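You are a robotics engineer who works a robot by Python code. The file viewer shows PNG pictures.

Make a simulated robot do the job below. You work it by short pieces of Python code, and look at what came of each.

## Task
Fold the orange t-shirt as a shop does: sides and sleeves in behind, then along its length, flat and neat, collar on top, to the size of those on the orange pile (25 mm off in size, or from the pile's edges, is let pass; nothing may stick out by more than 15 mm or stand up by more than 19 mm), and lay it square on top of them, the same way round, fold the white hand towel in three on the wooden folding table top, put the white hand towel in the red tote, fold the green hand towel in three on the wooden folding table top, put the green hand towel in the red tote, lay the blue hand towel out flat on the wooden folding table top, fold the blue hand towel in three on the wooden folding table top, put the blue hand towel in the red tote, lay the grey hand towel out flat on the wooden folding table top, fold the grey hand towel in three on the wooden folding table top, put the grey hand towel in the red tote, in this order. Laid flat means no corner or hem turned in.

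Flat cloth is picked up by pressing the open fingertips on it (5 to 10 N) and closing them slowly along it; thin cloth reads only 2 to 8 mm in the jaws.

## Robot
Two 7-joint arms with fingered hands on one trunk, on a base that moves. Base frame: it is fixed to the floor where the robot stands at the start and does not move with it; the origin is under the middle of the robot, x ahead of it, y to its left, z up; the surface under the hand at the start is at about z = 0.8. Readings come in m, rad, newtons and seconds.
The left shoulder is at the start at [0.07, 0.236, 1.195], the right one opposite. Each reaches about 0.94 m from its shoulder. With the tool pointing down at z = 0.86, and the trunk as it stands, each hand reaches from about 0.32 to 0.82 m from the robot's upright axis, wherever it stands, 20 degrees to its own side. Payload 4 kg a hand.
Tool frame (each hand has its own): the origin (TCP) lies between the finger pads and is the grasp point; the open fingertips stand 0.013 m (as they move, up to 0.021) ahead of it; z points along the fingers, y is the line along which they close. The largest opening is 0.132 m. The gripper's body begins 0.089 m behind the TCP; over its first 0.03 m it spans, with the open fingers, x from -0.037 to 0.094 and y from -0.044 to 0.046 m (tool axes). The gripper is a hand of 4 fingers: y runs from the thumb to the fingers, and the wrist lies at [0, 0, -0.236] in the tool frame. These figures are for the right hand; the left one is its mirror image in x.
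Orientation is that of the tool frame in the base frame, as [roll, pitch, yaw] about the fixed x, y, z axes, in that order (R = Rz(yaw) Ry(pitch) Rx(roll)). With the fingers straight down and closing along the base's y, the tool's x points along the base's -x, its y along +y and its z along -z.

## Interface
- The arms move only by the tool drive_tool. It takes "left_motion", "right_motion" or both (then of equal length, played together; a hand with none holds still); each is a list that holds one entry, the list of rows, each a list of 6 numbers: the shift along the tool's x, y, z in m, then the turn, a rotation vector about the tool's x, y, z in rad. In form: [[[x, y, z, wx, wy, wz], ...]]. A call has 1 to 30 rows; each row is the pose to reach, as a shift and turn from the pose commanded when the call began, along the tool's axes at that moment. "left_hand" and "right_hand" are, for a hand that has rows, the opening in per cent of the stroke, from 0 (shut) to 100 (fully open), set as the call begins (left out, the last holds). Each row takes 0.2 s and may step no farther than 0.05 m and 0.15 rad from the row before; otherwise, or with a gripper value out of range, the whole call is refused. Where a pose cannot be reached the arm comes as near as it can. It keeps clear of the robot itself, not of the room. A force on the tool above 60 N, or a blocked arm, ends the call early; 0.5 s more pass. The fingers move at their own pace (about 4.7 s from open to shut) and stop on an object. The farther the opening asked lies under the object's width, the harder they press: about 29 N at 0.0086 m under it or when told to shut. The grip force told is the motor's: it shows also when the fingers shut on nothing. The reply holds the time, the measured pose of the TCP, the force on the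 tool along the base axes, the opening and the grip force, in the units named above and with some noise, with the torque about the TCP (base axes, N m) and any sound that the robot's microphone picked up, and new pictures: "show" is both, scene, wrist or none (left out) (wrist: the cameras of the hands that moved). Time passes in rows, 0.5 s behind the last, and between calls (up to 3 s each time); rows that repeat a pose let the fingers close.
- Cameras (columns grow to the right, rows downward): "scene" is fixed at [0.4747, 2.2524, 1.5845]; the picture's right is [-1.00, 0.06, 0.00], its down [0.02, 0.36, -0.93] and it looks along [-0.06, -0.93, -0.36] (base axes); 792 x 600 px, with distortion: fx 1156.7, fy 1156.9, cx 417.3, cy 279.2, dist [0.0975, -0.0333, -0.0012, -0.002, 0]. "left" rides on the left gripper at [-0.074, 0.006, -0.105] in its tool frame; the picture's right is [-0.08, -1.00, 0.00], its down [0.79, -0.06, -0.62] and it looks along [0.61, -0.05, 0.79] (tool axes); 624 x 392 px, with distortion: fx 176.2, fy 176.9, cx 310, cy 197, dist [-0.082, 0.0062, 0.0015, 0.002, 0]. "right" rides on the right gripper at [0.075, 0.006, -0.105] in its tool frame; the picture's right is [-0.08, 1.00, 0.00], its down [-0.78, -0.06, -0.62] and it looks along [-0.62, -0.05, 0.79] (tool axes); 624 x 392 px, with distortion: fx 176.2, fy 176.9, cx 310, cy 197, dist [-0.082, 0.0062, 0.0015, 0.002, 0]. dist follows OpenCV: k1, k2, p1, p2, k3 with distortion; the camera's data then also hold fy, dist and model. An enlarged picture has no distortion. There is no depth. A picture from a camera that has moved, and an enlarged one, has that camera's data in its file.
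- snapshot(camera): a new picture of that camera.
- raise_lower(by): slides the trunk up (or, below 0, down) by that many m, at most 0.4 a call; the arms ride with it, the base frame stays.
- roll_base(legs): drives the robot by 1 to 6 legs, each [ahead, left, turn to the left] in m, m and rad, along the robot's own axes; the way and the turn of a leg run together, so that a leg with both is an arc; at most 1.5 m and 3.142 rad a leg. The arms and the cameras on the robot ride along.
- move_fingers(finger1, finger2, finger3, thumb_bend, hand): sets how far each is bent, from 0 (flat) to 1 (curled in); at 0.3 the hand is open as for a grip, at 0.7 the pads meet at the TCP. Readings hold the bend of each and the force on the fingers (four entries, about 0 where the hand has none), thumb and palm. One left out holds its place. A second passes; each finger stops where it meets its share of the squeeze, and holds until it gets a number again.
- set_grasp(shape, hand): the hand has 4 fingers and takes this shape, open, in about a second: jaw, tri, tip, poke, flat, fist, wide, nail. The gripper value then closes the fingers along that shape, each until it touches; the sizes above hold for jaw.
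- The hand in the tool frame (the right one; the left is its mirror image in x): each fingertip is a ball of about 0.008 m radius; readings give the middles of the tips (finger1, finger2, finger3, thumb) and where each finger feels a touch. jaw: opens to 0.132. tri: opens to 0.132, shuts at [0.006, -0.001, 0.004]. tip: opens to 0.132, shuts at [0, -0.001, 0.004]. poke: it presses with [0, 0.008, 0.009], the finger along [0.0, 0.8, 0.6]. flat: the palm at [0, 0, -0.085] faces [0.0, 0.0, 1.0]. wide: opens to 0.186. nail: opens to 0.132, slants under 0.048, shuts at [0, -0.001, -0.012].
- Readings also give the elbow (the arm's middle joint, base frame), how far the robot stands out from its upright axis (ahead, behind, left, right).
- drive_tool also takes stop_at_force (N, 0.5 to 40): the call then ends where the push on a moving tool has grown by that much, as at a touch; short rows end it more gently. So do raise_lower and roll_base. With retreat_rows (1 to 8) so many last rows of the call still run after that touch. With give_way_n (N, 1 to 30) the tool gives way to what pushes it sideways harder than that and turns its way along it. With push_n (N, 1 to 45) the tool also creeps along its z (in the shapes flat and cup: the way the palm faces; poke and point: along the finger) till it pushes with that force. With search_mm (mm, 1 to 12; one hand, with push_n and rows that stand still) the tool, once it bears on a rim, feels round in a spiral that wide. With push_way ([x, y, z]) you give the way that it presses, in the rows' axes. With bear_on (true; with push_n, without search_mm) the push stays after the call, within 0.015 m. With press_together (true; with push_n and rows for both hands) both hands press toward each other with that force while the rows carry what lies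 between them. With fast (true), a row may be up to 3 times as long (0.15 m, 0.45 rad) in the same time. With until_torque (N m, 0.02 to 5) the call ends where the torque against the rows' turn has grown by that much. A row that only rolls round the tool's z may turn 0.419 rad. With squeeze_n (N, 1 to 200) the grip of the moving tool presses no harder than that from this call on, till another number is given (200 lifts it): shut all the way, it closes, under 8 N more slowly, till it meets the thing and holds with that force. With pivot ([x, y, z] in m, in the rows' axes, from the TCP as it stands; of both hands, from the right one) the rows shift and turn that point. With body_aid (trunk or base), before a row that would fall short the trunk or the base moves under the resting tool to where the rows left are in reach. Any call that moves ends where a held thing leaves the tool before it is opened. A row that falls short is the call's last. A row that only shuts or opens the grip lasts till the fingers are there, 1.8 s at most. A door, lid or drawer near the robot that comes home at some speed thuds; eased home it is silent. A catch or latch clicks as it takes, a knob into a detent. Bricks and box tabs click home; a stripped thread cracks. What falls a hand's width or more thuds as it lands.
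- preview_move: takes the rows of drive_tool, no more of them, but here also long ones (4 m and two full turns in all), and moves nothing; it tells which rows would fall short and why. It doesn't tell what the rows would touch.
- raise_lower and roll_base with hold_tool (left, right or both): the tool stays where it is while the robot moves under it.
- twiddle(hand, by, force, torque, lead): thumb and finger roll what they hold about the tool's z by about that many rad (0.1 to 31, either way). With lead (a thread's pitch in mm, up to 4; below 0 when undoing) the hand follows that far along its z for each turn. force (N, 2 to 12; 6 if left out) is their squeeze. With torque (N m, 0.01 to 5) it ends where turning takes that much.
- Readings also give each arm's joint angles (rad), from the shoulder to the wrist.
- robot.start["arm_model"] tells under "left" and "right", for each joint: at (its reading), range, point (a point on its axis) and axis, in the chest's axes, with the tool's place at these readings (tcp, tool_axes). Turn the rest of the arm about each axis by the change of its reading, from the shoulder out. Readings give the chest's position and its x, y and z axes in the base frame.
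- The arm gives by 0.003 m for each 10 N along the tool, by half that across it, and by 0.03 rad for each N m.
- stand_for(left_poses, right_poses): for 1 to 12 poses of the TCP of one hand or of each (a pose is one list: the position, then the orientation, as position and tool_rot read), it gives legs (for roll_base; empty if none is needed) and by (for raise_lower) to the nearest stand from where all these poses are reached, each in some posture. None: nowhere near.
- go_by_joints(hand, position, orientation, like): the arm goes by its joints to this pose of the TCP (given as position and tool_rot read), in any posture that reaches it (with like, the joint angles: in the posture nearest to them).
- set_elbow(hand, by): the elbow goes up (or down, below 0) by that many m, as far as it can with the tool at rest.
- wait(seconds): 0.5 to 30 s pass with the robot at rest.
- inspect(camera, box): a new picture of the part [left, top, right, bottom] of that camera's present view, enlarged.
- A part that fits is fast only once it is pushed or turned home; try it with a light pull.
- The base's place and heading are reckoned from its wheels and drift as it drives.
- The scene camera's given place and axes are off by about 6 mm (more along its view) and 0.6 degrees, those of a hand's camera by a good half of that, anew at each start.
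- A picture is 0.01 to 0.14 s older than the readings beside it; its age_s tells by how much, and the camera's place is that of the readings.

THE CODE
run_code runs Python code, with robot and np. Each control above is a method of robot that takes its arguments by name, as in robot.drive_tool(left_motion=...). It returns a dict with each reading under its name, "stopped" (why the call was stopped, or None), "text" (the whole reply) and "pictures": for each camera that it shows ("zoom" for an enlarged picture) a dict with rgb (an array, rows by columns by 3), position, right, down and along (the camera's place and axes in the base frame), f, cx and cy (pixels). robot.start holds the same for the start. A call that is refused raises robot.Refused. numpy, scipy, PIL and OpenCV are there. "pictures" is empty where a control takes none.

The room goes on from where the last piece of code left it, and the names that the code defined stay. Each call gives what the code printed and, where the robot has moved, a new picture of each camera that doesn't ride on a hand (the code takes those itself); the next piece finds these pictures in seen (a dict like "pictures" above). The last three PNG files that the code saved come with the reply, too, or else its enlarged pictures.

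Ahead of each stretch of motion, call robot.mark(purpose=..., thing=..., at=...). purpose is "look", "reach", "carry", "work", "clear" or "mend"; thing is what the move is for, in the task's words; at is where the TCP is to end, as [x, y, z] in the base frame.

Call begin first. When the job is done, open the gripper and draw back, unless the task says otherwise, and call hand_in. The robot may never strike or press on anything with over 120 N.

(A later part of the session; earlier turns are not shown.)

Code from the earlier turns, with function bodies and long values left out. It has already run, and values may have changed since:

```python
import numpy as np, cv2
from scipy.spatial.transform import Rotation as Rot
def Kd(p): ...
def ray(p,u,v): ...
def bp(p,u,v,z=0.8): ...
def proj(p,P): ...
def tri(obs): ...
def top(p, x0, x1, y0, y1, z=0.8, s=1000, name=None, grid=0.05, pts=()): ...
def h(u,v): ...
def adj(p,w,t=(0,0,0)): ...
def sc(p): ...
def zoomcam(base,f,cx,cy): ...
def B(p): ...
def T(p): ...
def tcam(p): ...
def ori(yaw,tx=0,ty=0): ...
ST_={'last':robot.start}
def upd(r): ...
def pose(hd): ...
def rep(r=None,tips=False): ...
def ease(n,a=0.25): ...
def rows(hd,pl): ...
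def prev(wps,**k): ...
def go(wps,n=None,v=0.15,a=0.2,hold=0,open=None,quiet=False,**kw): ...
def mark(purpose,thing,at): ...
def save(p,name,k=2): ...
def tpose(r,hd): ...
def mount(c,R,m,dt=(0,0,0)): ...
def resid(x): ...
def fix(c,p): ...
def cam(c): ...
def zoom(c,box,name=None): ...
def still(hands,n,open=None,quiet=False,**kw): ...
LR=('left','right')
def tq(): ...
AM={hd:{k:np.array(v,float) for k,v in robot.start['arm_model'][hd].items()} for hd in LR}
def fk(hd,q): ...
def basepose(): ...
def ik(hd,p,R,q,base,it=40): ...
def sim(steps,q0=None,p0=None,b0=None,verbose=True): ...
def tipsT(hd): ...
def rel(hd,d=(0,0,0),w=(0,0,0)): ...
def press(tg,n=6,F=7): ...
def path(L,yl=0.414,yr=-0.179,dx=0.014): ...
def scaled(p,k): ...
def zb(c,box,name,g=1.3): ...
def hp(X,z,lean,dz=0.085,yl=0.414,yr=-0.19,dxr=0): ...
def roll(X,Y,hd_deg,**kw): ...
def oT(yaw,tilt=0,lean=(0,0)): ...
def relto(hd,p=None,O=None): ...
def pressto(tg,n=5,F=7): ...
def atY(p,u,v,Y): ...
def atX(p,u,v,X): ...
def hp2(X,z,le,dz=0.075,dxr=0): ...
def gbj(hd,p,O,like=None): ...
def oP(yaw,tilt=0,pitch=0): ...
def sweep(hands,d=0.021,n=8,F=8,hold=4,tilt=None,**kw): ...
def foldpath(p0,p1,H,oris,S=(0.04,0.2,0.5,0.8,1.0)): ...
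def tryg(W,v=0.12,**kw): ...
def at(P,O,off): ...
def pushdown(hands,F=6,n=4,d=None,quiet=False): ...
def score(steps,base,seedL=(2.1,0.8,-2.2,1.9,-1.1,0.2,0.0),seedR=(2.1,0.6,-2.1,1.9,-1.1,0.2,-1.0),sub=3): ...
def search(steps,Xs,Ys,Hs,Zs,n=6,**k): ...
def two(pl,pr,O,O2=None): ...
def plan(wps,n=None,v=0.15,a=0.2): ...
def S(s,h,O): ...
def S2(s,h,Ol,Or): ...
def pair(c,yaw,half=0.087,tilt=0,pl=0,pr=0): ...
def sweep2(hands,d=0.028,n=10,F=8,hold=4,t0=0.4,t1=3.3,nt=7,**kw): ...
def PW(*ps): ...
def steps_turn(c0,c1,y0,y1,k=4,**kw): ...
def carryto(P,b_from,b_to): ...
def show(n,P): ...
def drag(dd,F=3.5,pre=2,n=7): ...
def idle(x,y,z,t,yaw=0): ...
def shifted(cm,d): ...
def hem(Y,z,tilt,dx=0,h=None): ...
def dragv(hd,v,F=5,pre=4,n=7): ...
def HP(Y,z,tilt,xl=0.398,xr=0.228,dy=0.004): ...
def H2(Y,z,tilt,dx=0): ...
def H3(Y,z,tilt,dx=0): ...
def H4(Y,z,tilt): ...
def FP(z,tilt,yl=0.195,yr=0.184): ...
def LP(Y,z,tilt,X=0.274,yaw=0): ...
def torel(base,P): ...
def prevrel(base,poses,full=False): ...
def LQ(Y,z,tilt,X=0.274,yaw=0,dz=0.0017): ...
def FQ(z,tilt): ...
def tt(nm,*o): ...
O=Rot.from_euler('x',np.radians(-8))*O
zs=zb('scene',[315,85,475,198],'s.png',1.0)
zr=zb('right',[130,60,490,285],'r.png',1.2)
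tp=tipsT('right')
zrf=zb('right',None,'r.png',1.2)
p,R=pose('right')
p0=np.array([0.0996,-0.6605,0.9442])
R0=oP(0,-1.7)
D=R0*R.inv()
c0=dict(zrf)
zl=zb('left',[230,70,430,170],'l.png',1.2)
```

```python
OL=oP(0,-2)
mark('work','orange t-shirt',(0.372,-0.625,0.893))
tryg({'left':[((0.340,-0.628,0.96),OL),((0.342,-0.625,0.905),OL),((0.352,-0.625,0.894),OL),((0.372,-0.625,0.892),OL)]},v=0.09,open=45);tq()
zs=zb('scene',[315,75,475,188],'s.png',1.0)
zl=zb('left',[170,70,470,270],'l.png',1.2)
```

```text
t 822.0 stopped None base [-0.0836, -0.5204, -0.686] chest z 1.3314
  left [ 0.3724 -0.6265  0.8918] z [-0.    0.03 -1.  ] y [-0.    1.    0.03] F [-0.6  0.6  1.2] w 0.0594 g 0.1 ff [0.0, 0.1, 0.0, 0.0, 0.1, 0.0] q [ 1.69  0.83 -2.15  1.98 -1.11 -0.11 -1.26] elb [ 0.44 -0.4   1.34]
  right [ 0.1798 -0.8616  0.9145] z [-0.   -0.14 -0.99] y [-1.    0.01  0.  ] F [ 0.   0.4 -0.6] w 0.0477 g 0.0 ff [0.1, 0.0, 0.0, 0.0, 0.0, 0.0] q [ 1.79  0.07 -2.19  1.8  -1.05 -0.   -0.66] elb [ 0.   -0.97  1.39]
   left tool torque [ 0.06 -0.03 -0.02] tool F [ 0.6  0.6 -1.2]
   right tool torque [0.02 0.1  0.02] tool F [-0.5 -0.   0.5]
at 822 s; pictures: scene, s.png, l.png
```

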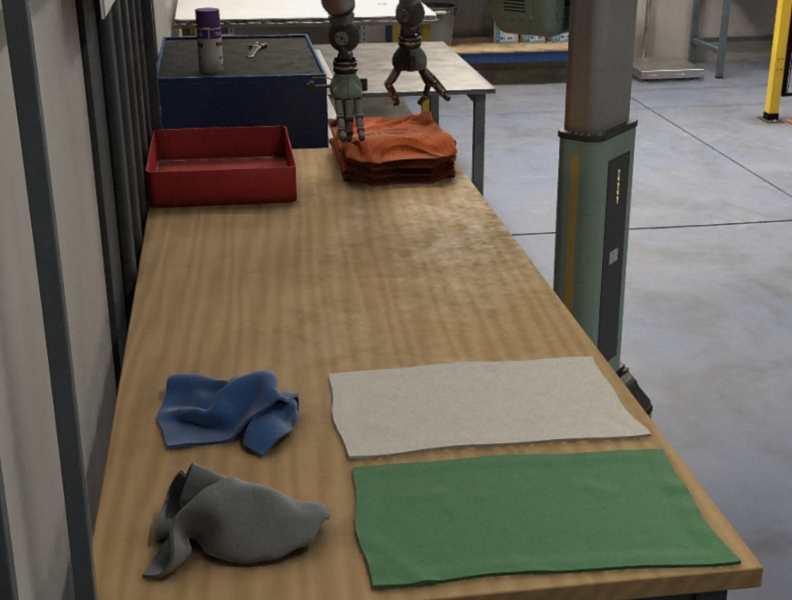

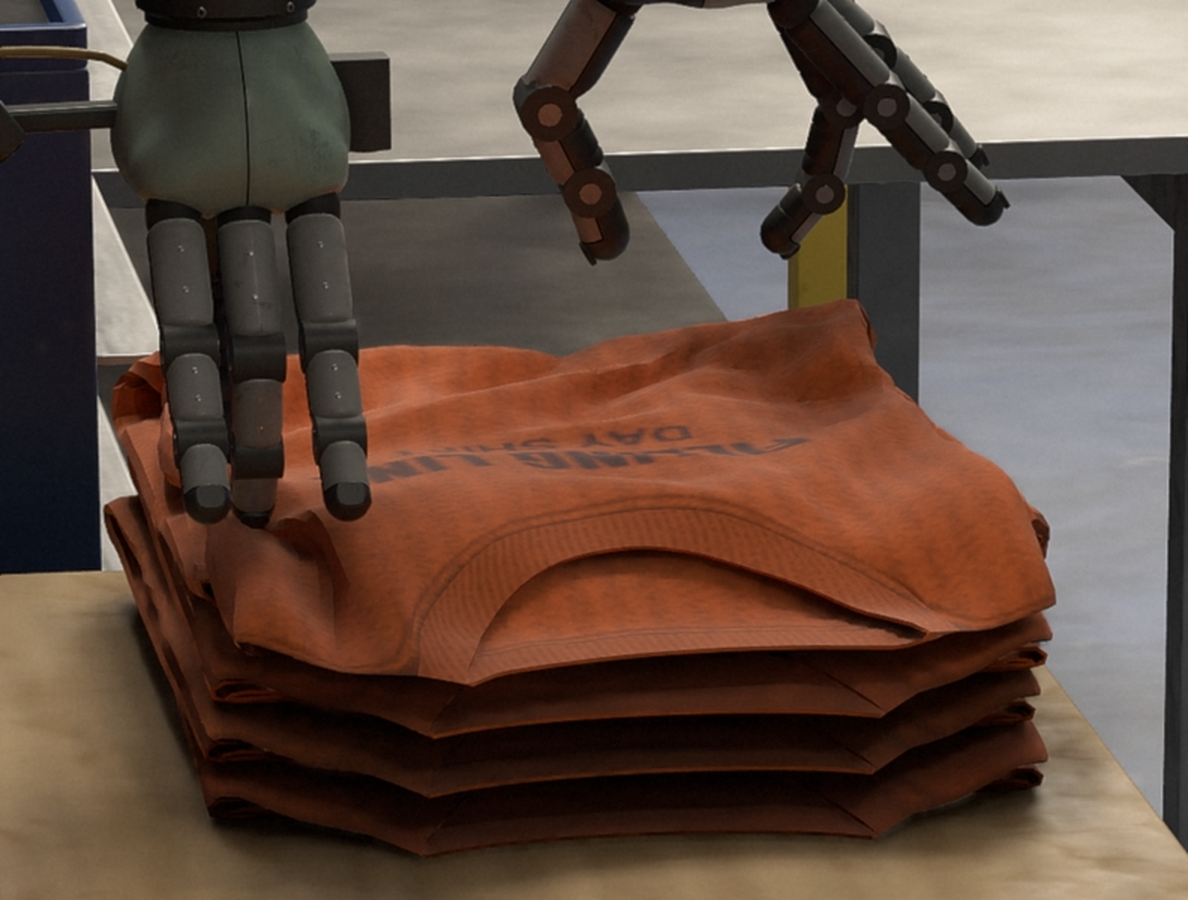

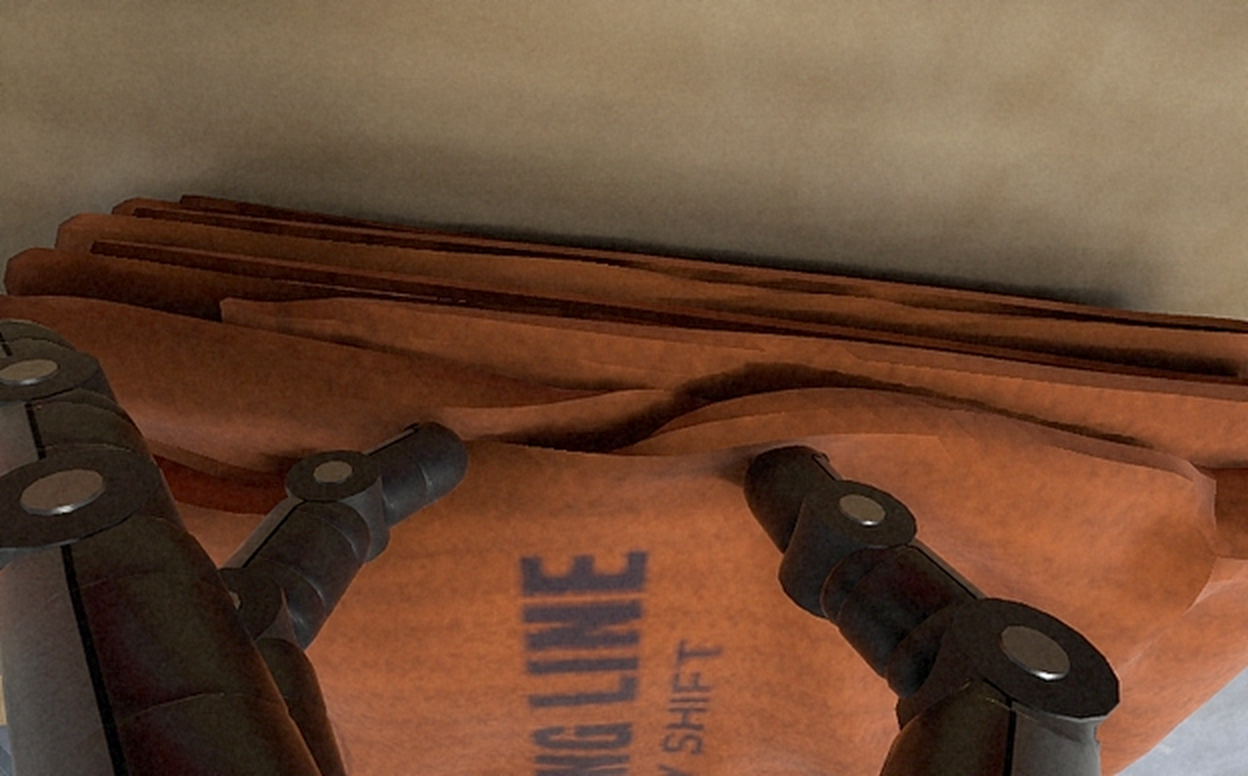

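```python
p,_=pose('left')
go({'left':[(p+[0.002,0,-0.008],OL)]},n=2,quiet=True)
still(['left'],3,push_n=4,quiet=True);tq();print(pose('left')[0])
mark('clear','orange t-shirt',(0.338,-0.64,1.07))
tryg({'left':[((0.374,-0.626,0.925),OL),((0.338,-0.64,1.07),oP(0,0))]},v=0.15)
zs=zb('scene',[315,85,475,198],'s.png',1.0)
zl=zb('left',[170,50,470,250],'l.png',1.2)
zr=zb('right',[130,60,490,285],'r.png',1.2)
```

```text
left tool torque [ 0.11 -0.02 -0.03] tool F [ 1.1  0.8 -4. ]
   right tool torque [-0.01  0.1   0.03] tool F [-0.4 -0.2  0.4]
[ 0.37371226 -0.62682485  0.8848    ]
t 826.8 stopped None base [-0.0836, -0.5204, -0.686] chest z 1.3314
  left [ 0.3381 -0.6399  1.0697] z [ 0.01  0.   -1.  ] y [0.01 1.   0.  ] F [0.2 0.5 1. ] w 0.0594 g 0.1 ff [0.1, 0.1, 0.1, 0.1, 0.1, 0.0] q [ 2.15  0.84 -2.1   2.24 -1.28  0.23 -1.03] elb [ 0.41 -0.37  1.45]
  right [ 0.1799 -0.8616  0.9145] z [-0.   -0.14 -0.99] y [-1.    0.01  0.  ] F [ 0.2  0.1 -0.4] w 0.0477 g 0.2 ff [0.0, 0.1, 0.0, 0.1, 0.0, 0.0] q [ 1.79  0.07 -2.19  1.8  -1.05  0.   -0.66] elb [ 0.   -0.97  1.39]
at 827 s; pictures: scene, s.png, l.png, r.png
```

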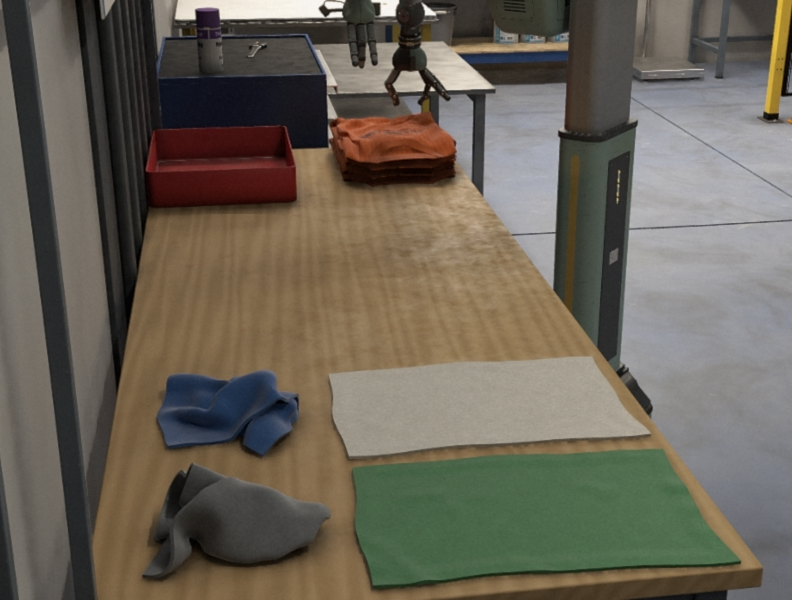

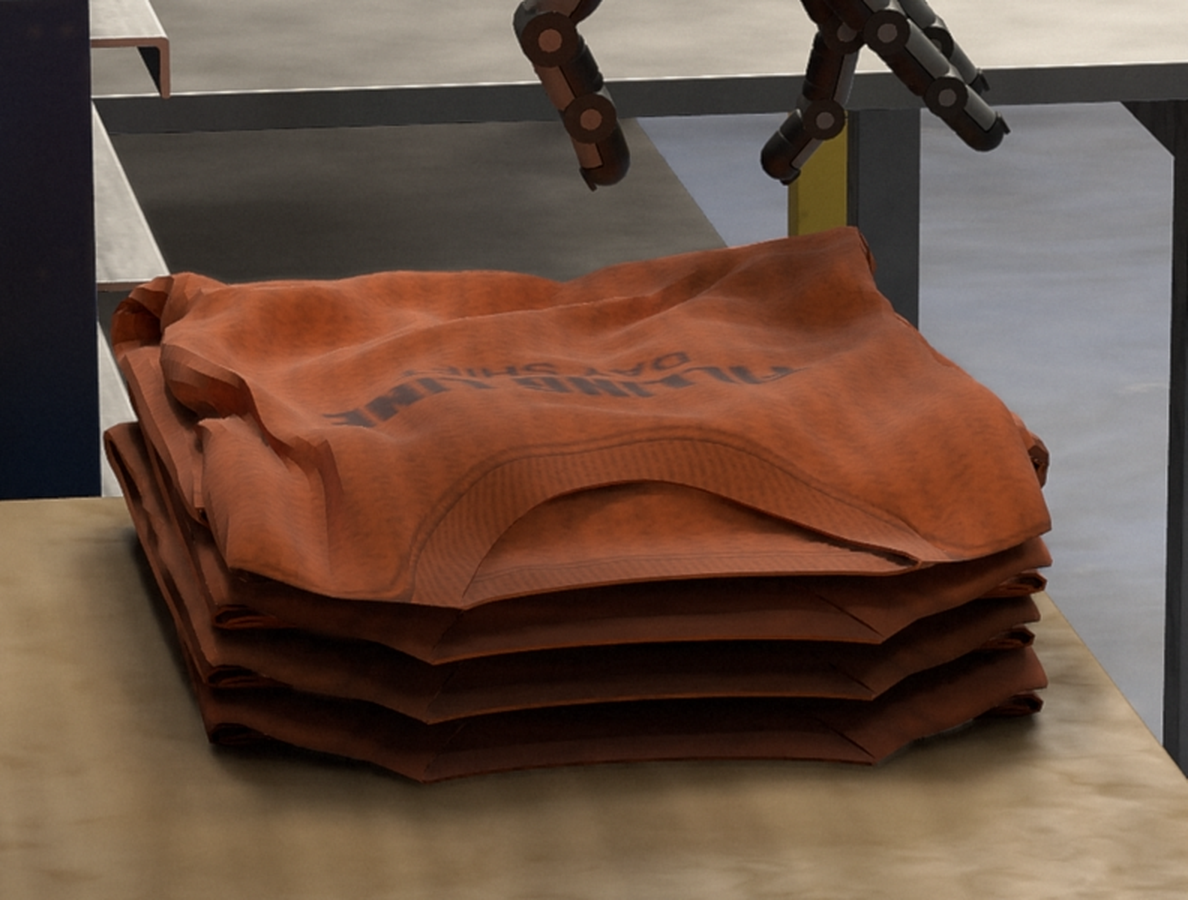

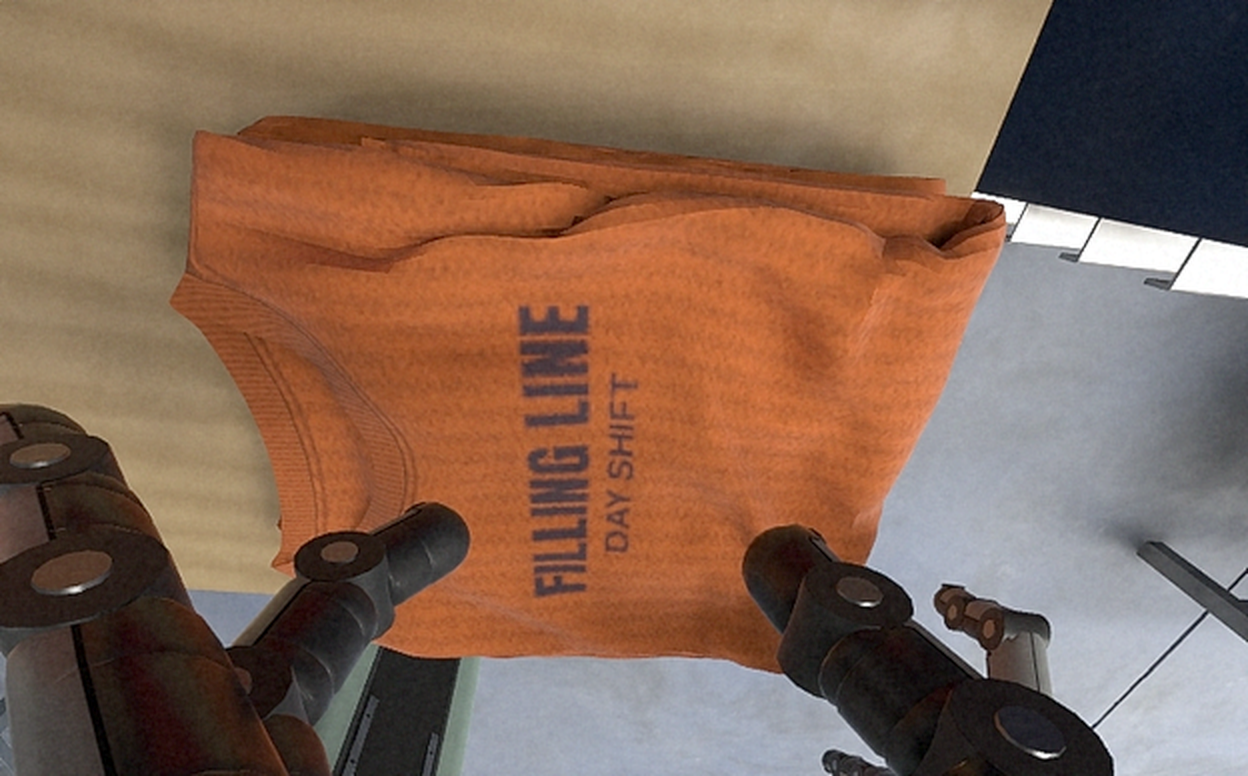

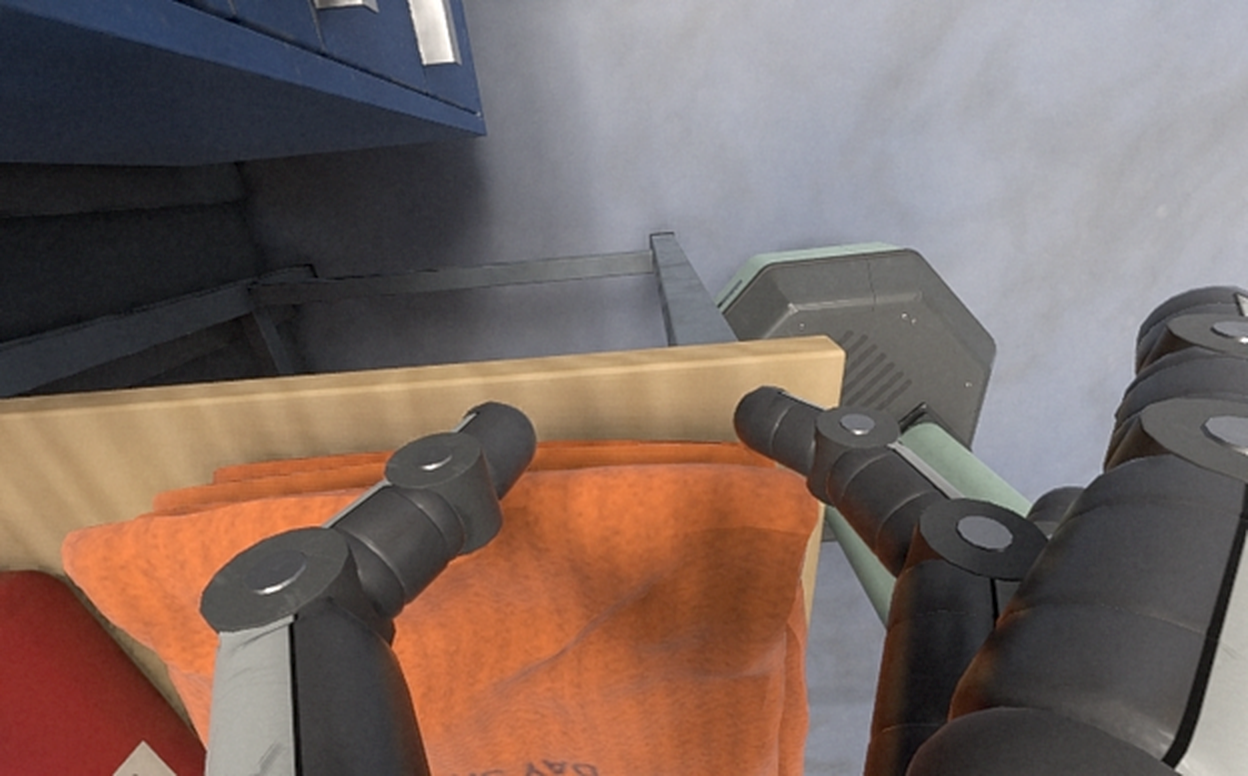

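```python
O=oP(90,6);f36=np.array([0,0.0315,0.005])
A=at((0.143,-0.816,0.913),O,f36);Bp=at((0.143,-0.805,0.889),O,f36);C=at((0.145,-0.803,0.925),O,f36)
mark('work','orange t-shirt',Bp[0])
tryg({'right':[((0.177,-0.84,0.925),Rot.from_euler('x',np.radians(-4))*oP(90,3)),A,Bp]},v=0.07,hold=1,quiet=True);tq()
mark('clear','orange t-shirt',(0.17,-0.66,1.05))
tryg({'right':[C,((0.175,-0.76,1.0),oP(60,0)),((0.17,-0.66,1.05),oP(0,0))]},v=0.16,a=0.25,open=45)
zs=zb('scene',[315,85,475,198],'s.png',1.0)
zr=zb('right',[160,45,460,245],'r.png',1.1)
top(zr,0.05,0.45,-0.90,-0.40,z=0.88,s=2000,name='t1.png');
```

```text
left tool torque [ 0.09  0.01 -0.01] tool F [-0.1  0.5 -1. ]
   right tool torque [-0.02  0.08  0.02] tool F [-0.3 -0.2 -0.6]
t 832.9 stopped None base [-0.0836, -0.5204, -0.686] chest z 1.3307
  left [ 0.3375 -0.6395  1.0696] z [ 0.01  0.   -1.  ] y [0.01 1.   0.  ] F [0.1 0.4 1.2] w 0.0594 g 0.0 ff [0.0, 0.0, 0.1, 0.0, 0.0, 0.0] q [ 2.15  0.84 -2.09  2.24 -1.28  0.24 -1.03] elb [ 0.41 -0.37  1.46]
  right [ 0.1704 -0.6601  1.0503] z [-0. -0. -1.] y [-0.01  1.   -0.  ] F [0.1 0.4 0. ] w 0.0587 g 0.0 ff [0.1, 0.0, 0.0, 0.0, 0.0, 0.1] q [ 1.95 -0.13 -1.75  1.98 -1.22  0.25  1.34] elb [ 0.04 -0.9   1.45]
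at 833 s; pictures: scene, s.png, r.png, t1.png
```

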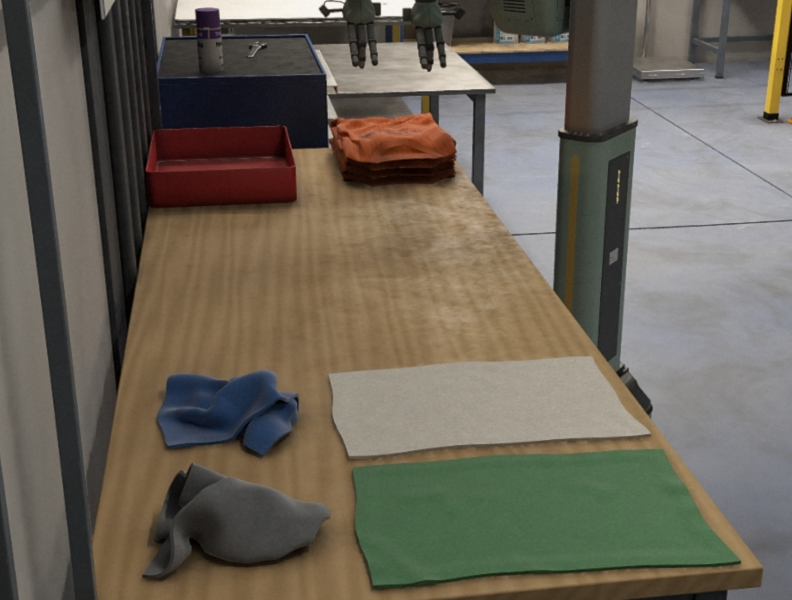

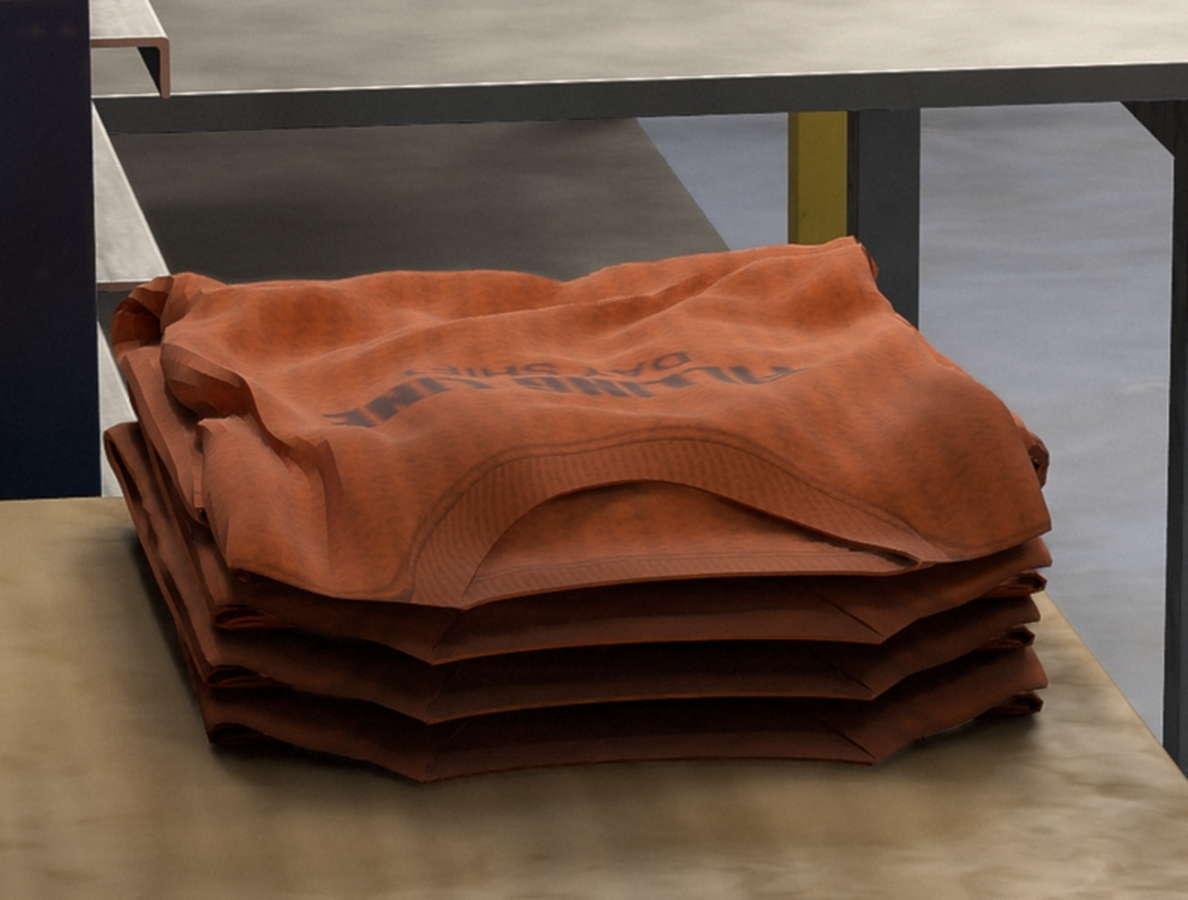

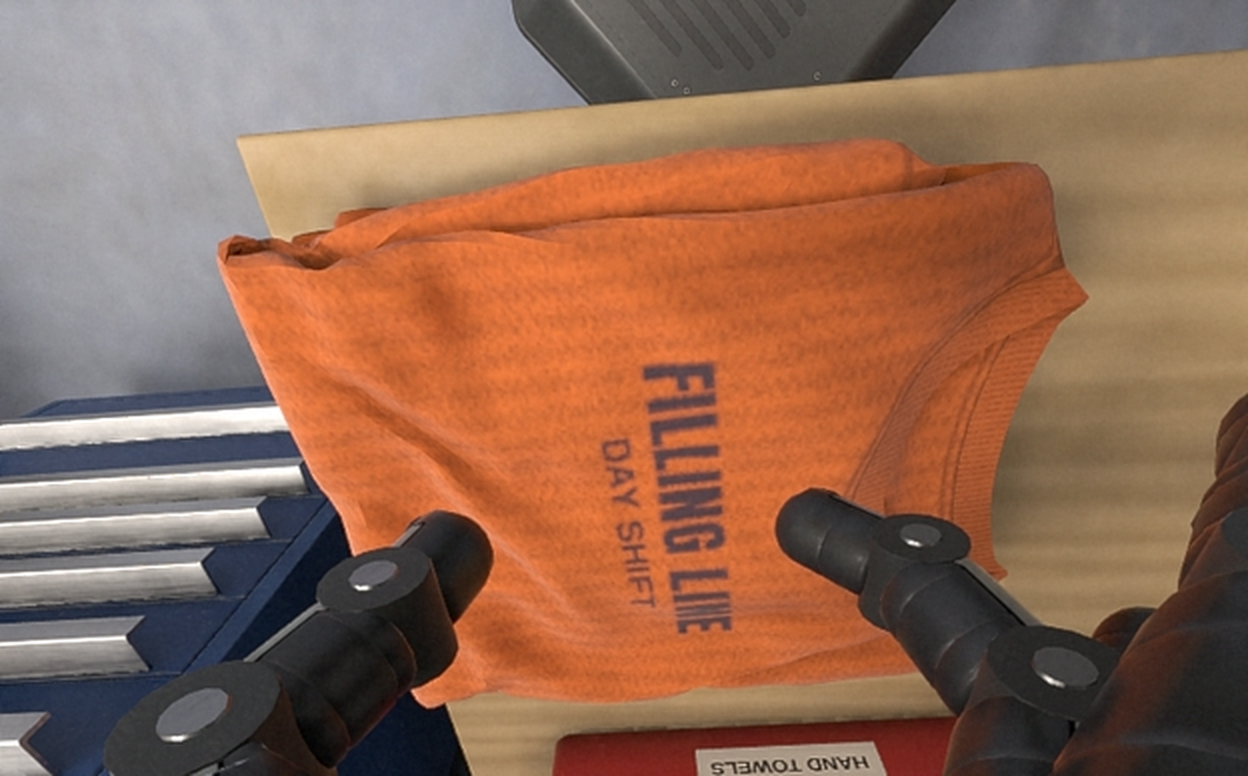

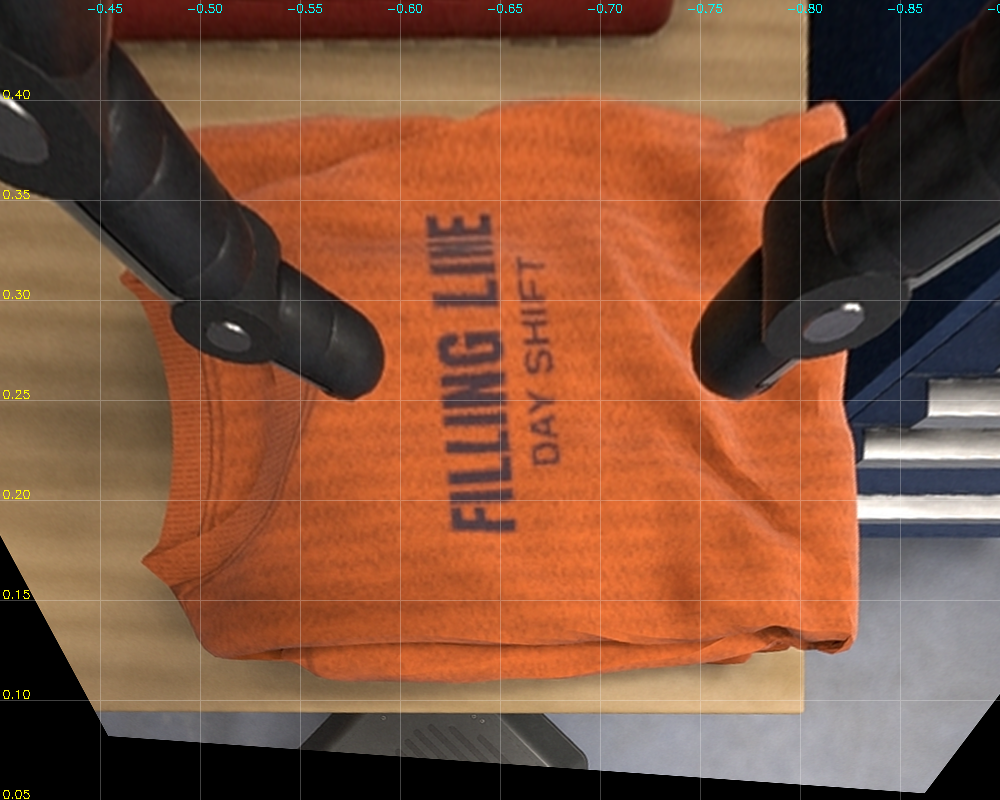

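```python
zs=zb('scene',[310,335,770,600],'s.png',1.0)
top(zs,0.05,0.65,0.5,1.2,z=0.804,s=1600,name='t1.png');
```

```text
at 833 s; pictures: s.png, t1.png
```

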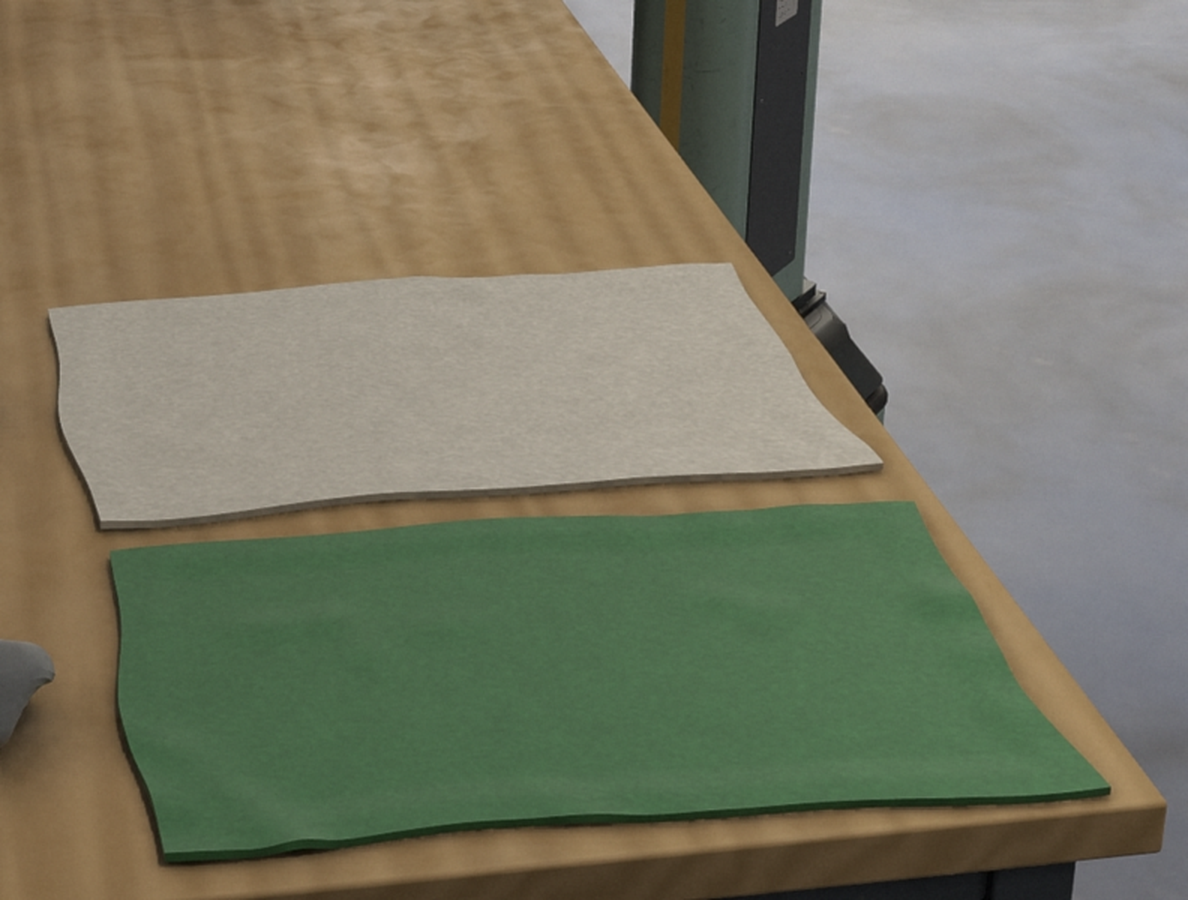

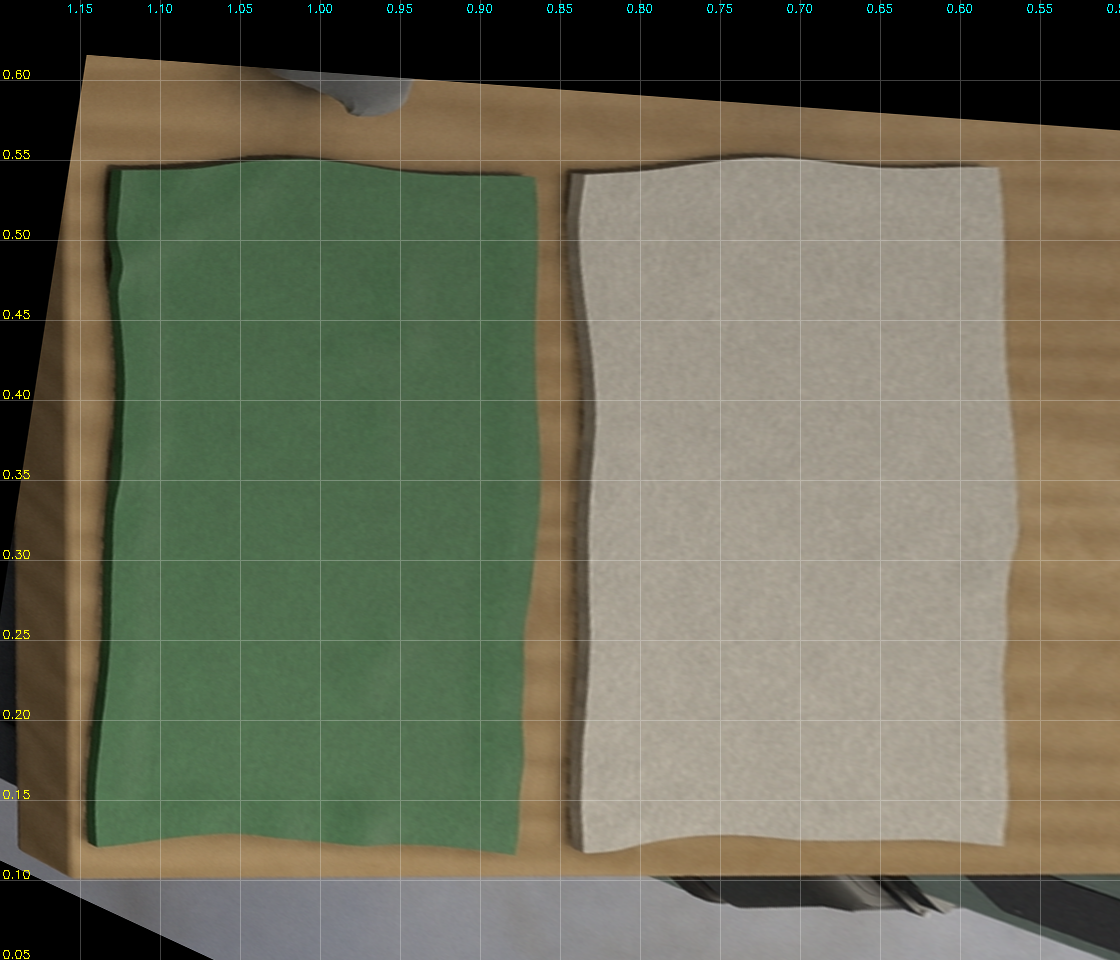

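```python
def TP(X,z,tilt=0,Yc=0.704,half=0.092,yaw=90,dXl=0,dXr=0):
    return {'left':(np.array([X+dXl,Yc+half,z]),oP(yaw,tilt)),'right':(np.array([X+dXr,Yc-half,z]),oP(yaw,tilt))}
for h in LR: print(h,AM[h]['range'].round(2).tolist())
b=basepose()
for bx,cz in [(-0.22,1.33),(-0.22,1.25),(-0.18,1.33)]:
    nb=(bx,0.704,0,cz);print('====',nb)
    Rz=Rot.from_euler('z',np.radians(0-b[2]))
    p0={h:(Rz.apply(pose(h)[0]-[b[0],b[1],b[3]])+[nb[0],nb[1],nb[3]],Rz*pose(h)[1]) for h in LR}
    print({h:p0[h][0].round(2) for h in LR})
    seq=[TP(0.50,0.95),TP(0.53,0.815,-2),TP(0.42,0.93,0),TP(0.29,0.83,5),TP(0.14,0.815,2),TP(0.27,0.93,-10),TP(0.41,0.84,-25),TP(0.34,0.83,0,half=0.065),TP(0.42,1.0,0,half=0.065)]
    sim([(None,s) for s in seq],b0=nb,p0=p0)
    prevrel(nb,seq)
```

```text
left [[-1.15, 2.97], [-0.4, 2.57], [-2.57, 2.57], [0.03, 2.51], [-1.47, 1.47], [-2.01, 2.01], [-3.0, 3.0]]
right [[-1.15, 2.97], [-0.4, 2.57], [-2.57, 2.57], [0.03, 2.51], [-1.47, 1.47], [-2.01, 2.01], [-3.0, 3.0]]
==== (-0.22, 0.704, 0, 1.33)
{'left': array([0.2 , 0.94, 1.07]), 'right': array([0.1 , 0.81, 1.05])}
base [-0.22  0.7   0.    1.33] gap 0.10 | l err 0.016 q [1.5, -0.2, -2.5, 0.3, -1.1, 0.9, -0.8] elb [0.18, 0.84, 1.29] | r err 0.016 q [1.5, -0.2, -2.5, 0.3, -1.1, 0.9, -0.7] elb [0.18, 0.56, 1.3]
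base [-0.22  0.7   0.    1.33] gap 0.11 | l err 0.074 q [1.3, -0.2, -2.5, 0.3, -0.8, 0.8, -0.6] elb [0.17, 0.86, 1.23] | r err 0.081 q [1.3, -0.2, -2.5, 0.2, -0.8, 0.9, -0.6] elb [0.17, 0.55, 1.22]
base [-0.22  0.7   0.    1.33] gap 0.11 | l err 0.060 q [1.4, -0.2, -1.5, 0.1, -1.4, -0.1, -1.3] elb [0.18, 0.84, 1.28] | r err 0.064 q [1.4, -0.2, -1.5, 0.1, -1.4, -0.1, -1.3] elb [0.18, 0.57, 1.28]
base [-0.22  0.7   0.    1.33] gap 0.10 | l err 0.109 q [1.2, -0.3, -1.7, 0.1, -1.4, -0.1, -1.2] elb [0.15, 0.81, 1.22] | r err 0.108 q [1.2, -0.3, -1.6, 0.1, -1.4, -0.1, -1.2] elb [0.15, 0.59, 1.21]
base [-0.22  0.7   0.    1.33] gap 0.00 | l err 0.185 q [1.1, -0.4, -1.7, 0.1, -1.4, -0.1, -1.1] elb [0.12, 0.78, 1.18] | r err 0.183 q [1.1, -0.4, -1.7, 0.1, -1.4, -0.1, -1.1] elb [0.12, 0.63, 1.18]
base [-0.22  0.7   0.    1.33] gap 0.00 | l err 0.182 q [1.3, -0.4, -2.5, 0.1, -1.4, 1.0, -1.1] elb [0.14, 0.79, 1.22] | r err 0.177 q [1.3, -0.4, -2.5, 0.1, -1.4, 1.0, -1.1] elb [0.14, 0.61, 1.22]
base [-0.22  0.7   0.    1.33] gap 0.00 | l err 0.097 q [1.5, -0.1, -2.5, 0.7, -0.8, 1.0, -0.4] elb [0.19, 0.89, 1.29] | r err 0.096 q [1.5, -0.1, -2.5, 0.6, -0.9, 1.1, -0.5] elb [0.19, 0.53, 1.27]
base [-0.22  0.7   0.    1.33] gap 0.10 | l err 0.050 q [1.5, 0.1, -2.1, 1.2, -1.0, 0.1, -0.4] elb [0.19, 0.96, 1.29] | r err 0.062 q [1.5, 0.1, -2.2, 1.3, -1.0, 0.1, -0.4] elb [0.19, 0.45, 1.3]
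base [-0.22  0.7   0.    1.33] gap 0.09 | l err 0.000 q [1.8, 0.1, -2.1, 1.0, -1.2, 0.4, -0.6] elb [0.19, 0.93, 1.39] | r err 0.000 q [1.8, 0.1, -2.1, 1.0, -1.2, 0.5, -0.5] elb [0.19, 0.47, 1.39]
[-0.22, 0.7, 0.0, 1.33] left hand would fall short: row 1, 2, 3, 7, 8, 9 (row 1: joint 3 at its end (1 is at the shoulder); short by 0.009 m and 0.017 rad; another posture of the arm reaches the last pose; with body_aid the robot looks for a place from w | right hand would fall short: row 1, 2, 3, 7, 8 (row 1: joint 3 at its end (1 is at the shoulder); short by 0.007 m and 0.017 rad; another posture of the arm reaches the last pose; with body_aid the robot looks for a place from whi
==== (-0.22, 0.704, 0, 1.25)
{'left': array([0.2 , 0.94, 0.99]), 'right': array([0.1 , 0.81, 0.97])}
base [-0.22  0.7   0.    1.25] gap 0.09 | l err 0.012 q [1.7, -0.2, -2.5, 0.3, -1.2, 1.0, -0.9] elb [0.18, 0.84, 1.26] | r err 0.013 q [1.7, -0.2, -2.5, 0.3, -1.2, 1.0, -0.9] elb [0.18, 0.56, 1.26]
base [-0.22  0.7   0.    1.25] gap 0.09 | l err 0.051 q [1.5, -0.2, -2.5, 0.3, -0.9, 0.9, -0.6] elb [0.18, 0.86, 1.19] | r err 0.053 q [1.5, -0.2, -2.5, 0.3, -0.9, 0.9, -0.6] elb [0.18, 0.55, 1.19]
base [-0.22  0.7   0.    1.25] gap 0.10 | l err 0.041 q [1.7, 0.2, -1.9, 1.0, -1.3, 0.3, -0.7] elb [0.19, 0.96, 1.29] | r err 0.042 q [1.7, 0.1, -1.9, 1.0, -1.3, 0.3, -0.7] elb [0.19, 0.44, 1.29]
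base [-0.22  0.7   0.    1.25] gap 0.16 | l err 0.000 q [1.6, 0.4, -2.0, 1.7, -1.1, -0.1, -0.2] elb [0.18, 1.04, 1.26] | r err 0.000 q [1.6, 0.4, -2.0, 1.7, -1.1, -0.1, -0.2] elb [0.18, 0.37, 1.26]
base [-0.22  0.7   0.    1.25] gap 0.18 | l err 0.000 q [1.6, 0.4, -2.1, 2.2, -1.1, -0.3, 0.1] elb [0.18, 1.05, 1.25] | r err 0.000 q [1.6, 0.4, -2.1, 2.2, -1.2, -0.3, 0.1] elb [0.18, 0.36, 1.25]
base [-0.22  0.7   0.    1.25] gap 0.17 | l err 0.000 q [1.9, 0.3, -2.0, 1.7, -1.2, 0.4, -0.3] elb [0.17, 1.02, 1.33] | r err 0.000 q [1.9, 0.3, -2.0, 1.7, -1.2, 0.4, -0.3] elb [0.18, 0.38, 1.33]
base [-0.22  0.7   0.    1.25] gap 0.08 | l err 0.062 q [1.5, -0.2, -2.5, 0.4, -1.3, 1.2, -0.9] elb [0.18, 0.85, 1.21] | r err 0.061 q [1.5, -0.2, -2.5, 0.4, -1.3, 1.2, -0.9] elb [0.18, 0.56, 1.21]
base [-0.22  0.7   0.    1.25] gap 0.07 | l err 0.042 q [1.5, 0.2, -1.9, 1.4, -1.3, 0.0, -0.4] elb [0.19, 0.99, 1.23] | r err 0.042 q [1.5, 0.2, -1.9, 1.4, -1.3, 0.0, -0.4] elb [0.19, 0.41, 1.23]
base [-0.22  0.7   0.    1.25] gap 0.09 | l err 0.000 q [1.9, 0.1, -2.0, 1.0, -1.4, 0.5, -0.6] elb [0.18, 0.93, 1.34] | r err 0.000 q [1.9, 0.1, -2.0, 1.0, -1.4, 0.5, -0.6] elb [0.18, 0.47, 1.34]
[-0.22, 0.7, 0.0, 1.25] left hand would fall short: row 1, 2, 3, 7, 8, 9 (row 1: joint 3 at its end (1 is at the shoulder); short by 0.005 m and 0.017 rad; another posture of the arm reaches the last pose; with body_aid the robot looks for a place from w | right hand would fall short: row 2, 3, 7 (row 2: joint 3 at its end (1 is at the shoulder); short by 0.139 m and 0.035 rad; another posture of the arm reaches the last pose; with body_aid the robot looks for a place from which the
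==== (-0.18, 0.704, 0, 1.33)
{'left': array([0.24, 0.94, 1.07]), 'right': array([0.14, 0.81, 1.05])}
base [-0.18  0.7   0.    1.33] gap 0.13 | l err 0.000 q [1.6, -0.0, -2.2, 0.7, -1.1, 0.5, -0.7] elb [0.23, 0.9, 1.34] | r err 0.000 q [1.7, -0.1, -2.5, 0.8, -0.9, 0.7, -0.5] elb [0.23, 0.51, 1.36]
base [-0.18  0.7   0.    1.33] gap 0.12 | l err 0.044 q [1.4, -0.1, -2.5, 0.5, -0.8, 0.8, -0.5] elb [0.22, 0.87, 1.25] | r err 0.045 q [1.4, -0.1, -2.5, 0.5, -0.8, 0.7, -0.5] elb [0.22, 0.53, 1.25]
base [-0.18  0.7   0.    1.33] gap 0.13 | l err 0.026 q [1.7, 0.2, -2.1, 1.3, -1.1, 0.3, -0.5] elb [0.23, 0.98, 1.35] | r err 0.027 q [1.7, 0.2, -2.1, 1.3, -1.1, 0.3, -0.5] elb [0.23, 0.43, 1.36]
base [-0.18  0.7   0.    1.33] gap 0.17 | l err 0.000 q [1.5, 0.3, -2.1, 1.7, -1.0, -0.2, -0.2] elb [0.22, 1.03, 1.3] | r err 0.000 q [1.5, 0.3, -2.2, 1.7, -1.0, -0.2, -0.2] elb [0.22, 0.38, 1.3]
base [-0.18  0.7   0.    1.33] gap 0.18 | l err 0.000 q [1.4, 0.3, -2.2, 2.1, -1.0, -0.5, 0.1] elb [0.22, 1.03, 1.26] | r err 0.000 q [1.4, 0.3, -2.2, 2.1, -1.0, -0.5, 0.1] elb [0.22, 0.38, 1.26]
base [-0.18  0.7   0.    1.33] gap 0.18 | l err 0.000 q [1.7, 0.4, -2.0, 1.7, -1.2, 0.2, -0.2] elb [0.22, 1.03, 1.36] | r err 0.000 q [1.7, 0.3, -2.0, 1.7, -1.2, 0.2, -0.2] elb [0.22, 0.37, 1.36]
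base [-0.18  0.7   0.    1.33] gap 0.11 | l err 0.047 q [1.5, -0.1, -2.5, 0.7, -0.9, 1.0, -0.5] elb [0.23, 0.88, 1.28] | r err 0.047 q [1.5, -0.1, -2.5, 0.7, -0.9, 1.0, -0.5] elb [0.23, 0.52, 1.28]
base [-0.18  0.7   0.    1.33] gap 0.10 | l err 0.020 q [1.5, 0.2, -2.2, 1.4, -1.0, 0.0, -0.3] elb [0.23, 0.98, 1.3] | r err 0.022 q [1.5, 0.2, -2.1, 1.4, -1.0, 0.0, -0.3] elb [0.23, 0.43, 1.3]
base [-0.18  0.7   0.    1.33] gap 0.11 | l err 0.000 q [1.8, 0.2, -2.1, 1.3, -1.2, 0.4, -0.4] elb [0.23, 0.97, 1.4] | r err 0.000 q [1.8, 0.2, -2.1, 1.3, -1.2, 0.4, -0.4] elb [0.23, 0.44, 1.4]
[-0.18, 0.7, 0.0, 1.33] left hand would fall short: row 2, 3, 7 (row 2: joint 3 at its end (1 is at the shoulder); short by 0.07 m and 0.017 rad; another posture of the arm reaches the last pose; with body_aid the robot looks for a place from which the r | right hand would fall short: row 2, 7 (row 2: joint 3 at its end (1 is at the shoulder); short by 0.065 m and 0.017 rad; another posture of the arm reaches the last pose; with body_aid the robot looks for a place from which the ro
at 833 s; pictures: scene
```

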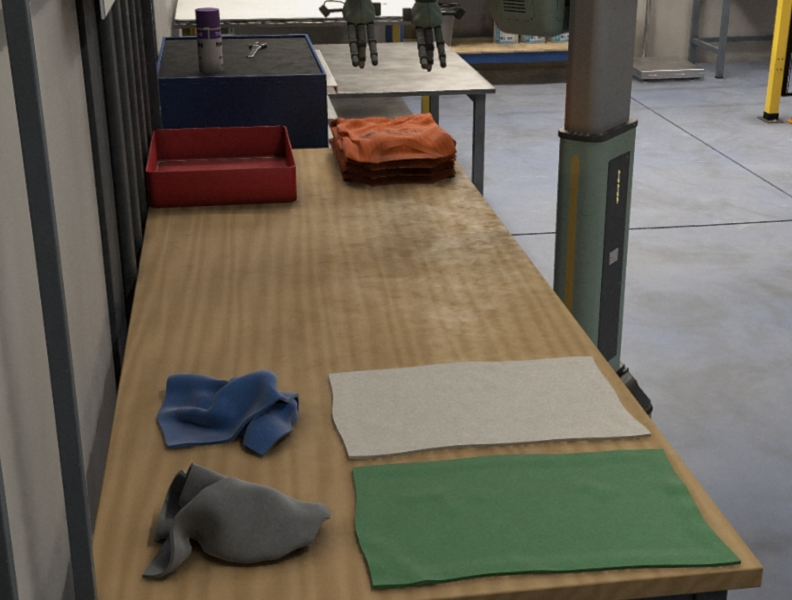

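```python
print(robot.start['chest position'],robot.start['left_joint angles'],robot.start['left_position'])
print({k:v for k,v in ST_['last'].items() if 'stand' in k or 'out' in k})
seq=[TP(0.50,0.95),TP(0.535,0.815,-2),TP(0.42,0.93,0),TP(0.29,0.83,5),TP(0.14,0.815,2),TP(0.27,0.93,-10),TP(0.41,0.84,-20),TP(0.34,0.83,0,half=0.065),TP(0.42,1.0,0,half=0.065)]
for bx,cz in [(-0.18,1.2),(-0.14,1.25),(-0.14,1.2),(-0.14,1.15),(-0.10,1.28),(-0.10,1.22),(-0.10,1.17)]:
    nb=(bx,0.704,0,cz)
    Ps=[torel(nb,P) for P in seq]
    t=robot.preview_move(**{h+'_motion':[[relto(h,*P[h]) for P in Ps]] for h in LR})['text']
    print(nb,' | '.join(x[:130] for x in t.split('\n') if 'fingertips' not in x))
```

```text
[0.0025, 0.0017, 1.1953] [0.379, 2.15, 0.054, 2.466, -1.396, 0.696, -2.288] [0.2891, 0.3884, 1.0675]
{"right joints allow a turn about the tool's z of": [1.571, -4.189], 'stands out': [0.5, 0.29, 0.56, 0.3]}
(-0.18, 0.704, 0, 1.2) left hand would fall short: row 2 (row 2: joint 3 at its end (1 is at the shoulder); short by 0.034 m and 0.017 rad; another postu | right hand would fall short: row 2 (row 2: joint 3 at its end (1 is at the shoulder); short by 0.024 m and 0.017 rad; another post
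(-0.14, 0.704, 0, 1.25) every row is in reach
(-0.14, 0.704, 0, 1.2) every row is in reach
(-0.14, 0.704, 0, 1.15) left hand would fall short: row 5 (row 5: joint 4, 5 at its end (1 is at the shoulder); short by 0.01 m and 0.0 rad; another postu | right hand would fall short: row 5 (row 5: joint 4 at its end (1 is at the shoulder); short by 0.019 m and 0.0 rad; another postur
(-0.1, 0.704, 0, 1.28) every row is in reach
(-0.1, 0.704, 0, 1.22) right hand would fall short: row 5 (row 5: joint 4, 5 at its end (1 is at the shoulder); short by 0.006 m and 0.0 rad; another pos
(-0.1, 0.704, 0, 1.17) left hand would fall short: row 5, 6 (row 5: joint 4 at its end (1 is at the shoulder); short by 0.046 m and 0.017 rad; another po | right hand would fall short: row 5, 6 (row 5: joint 4, 5 at its end (1 is at the shoulder); short by 0.052 m and 0.017 rad; anothe
at 833 s; pictures: scene
```

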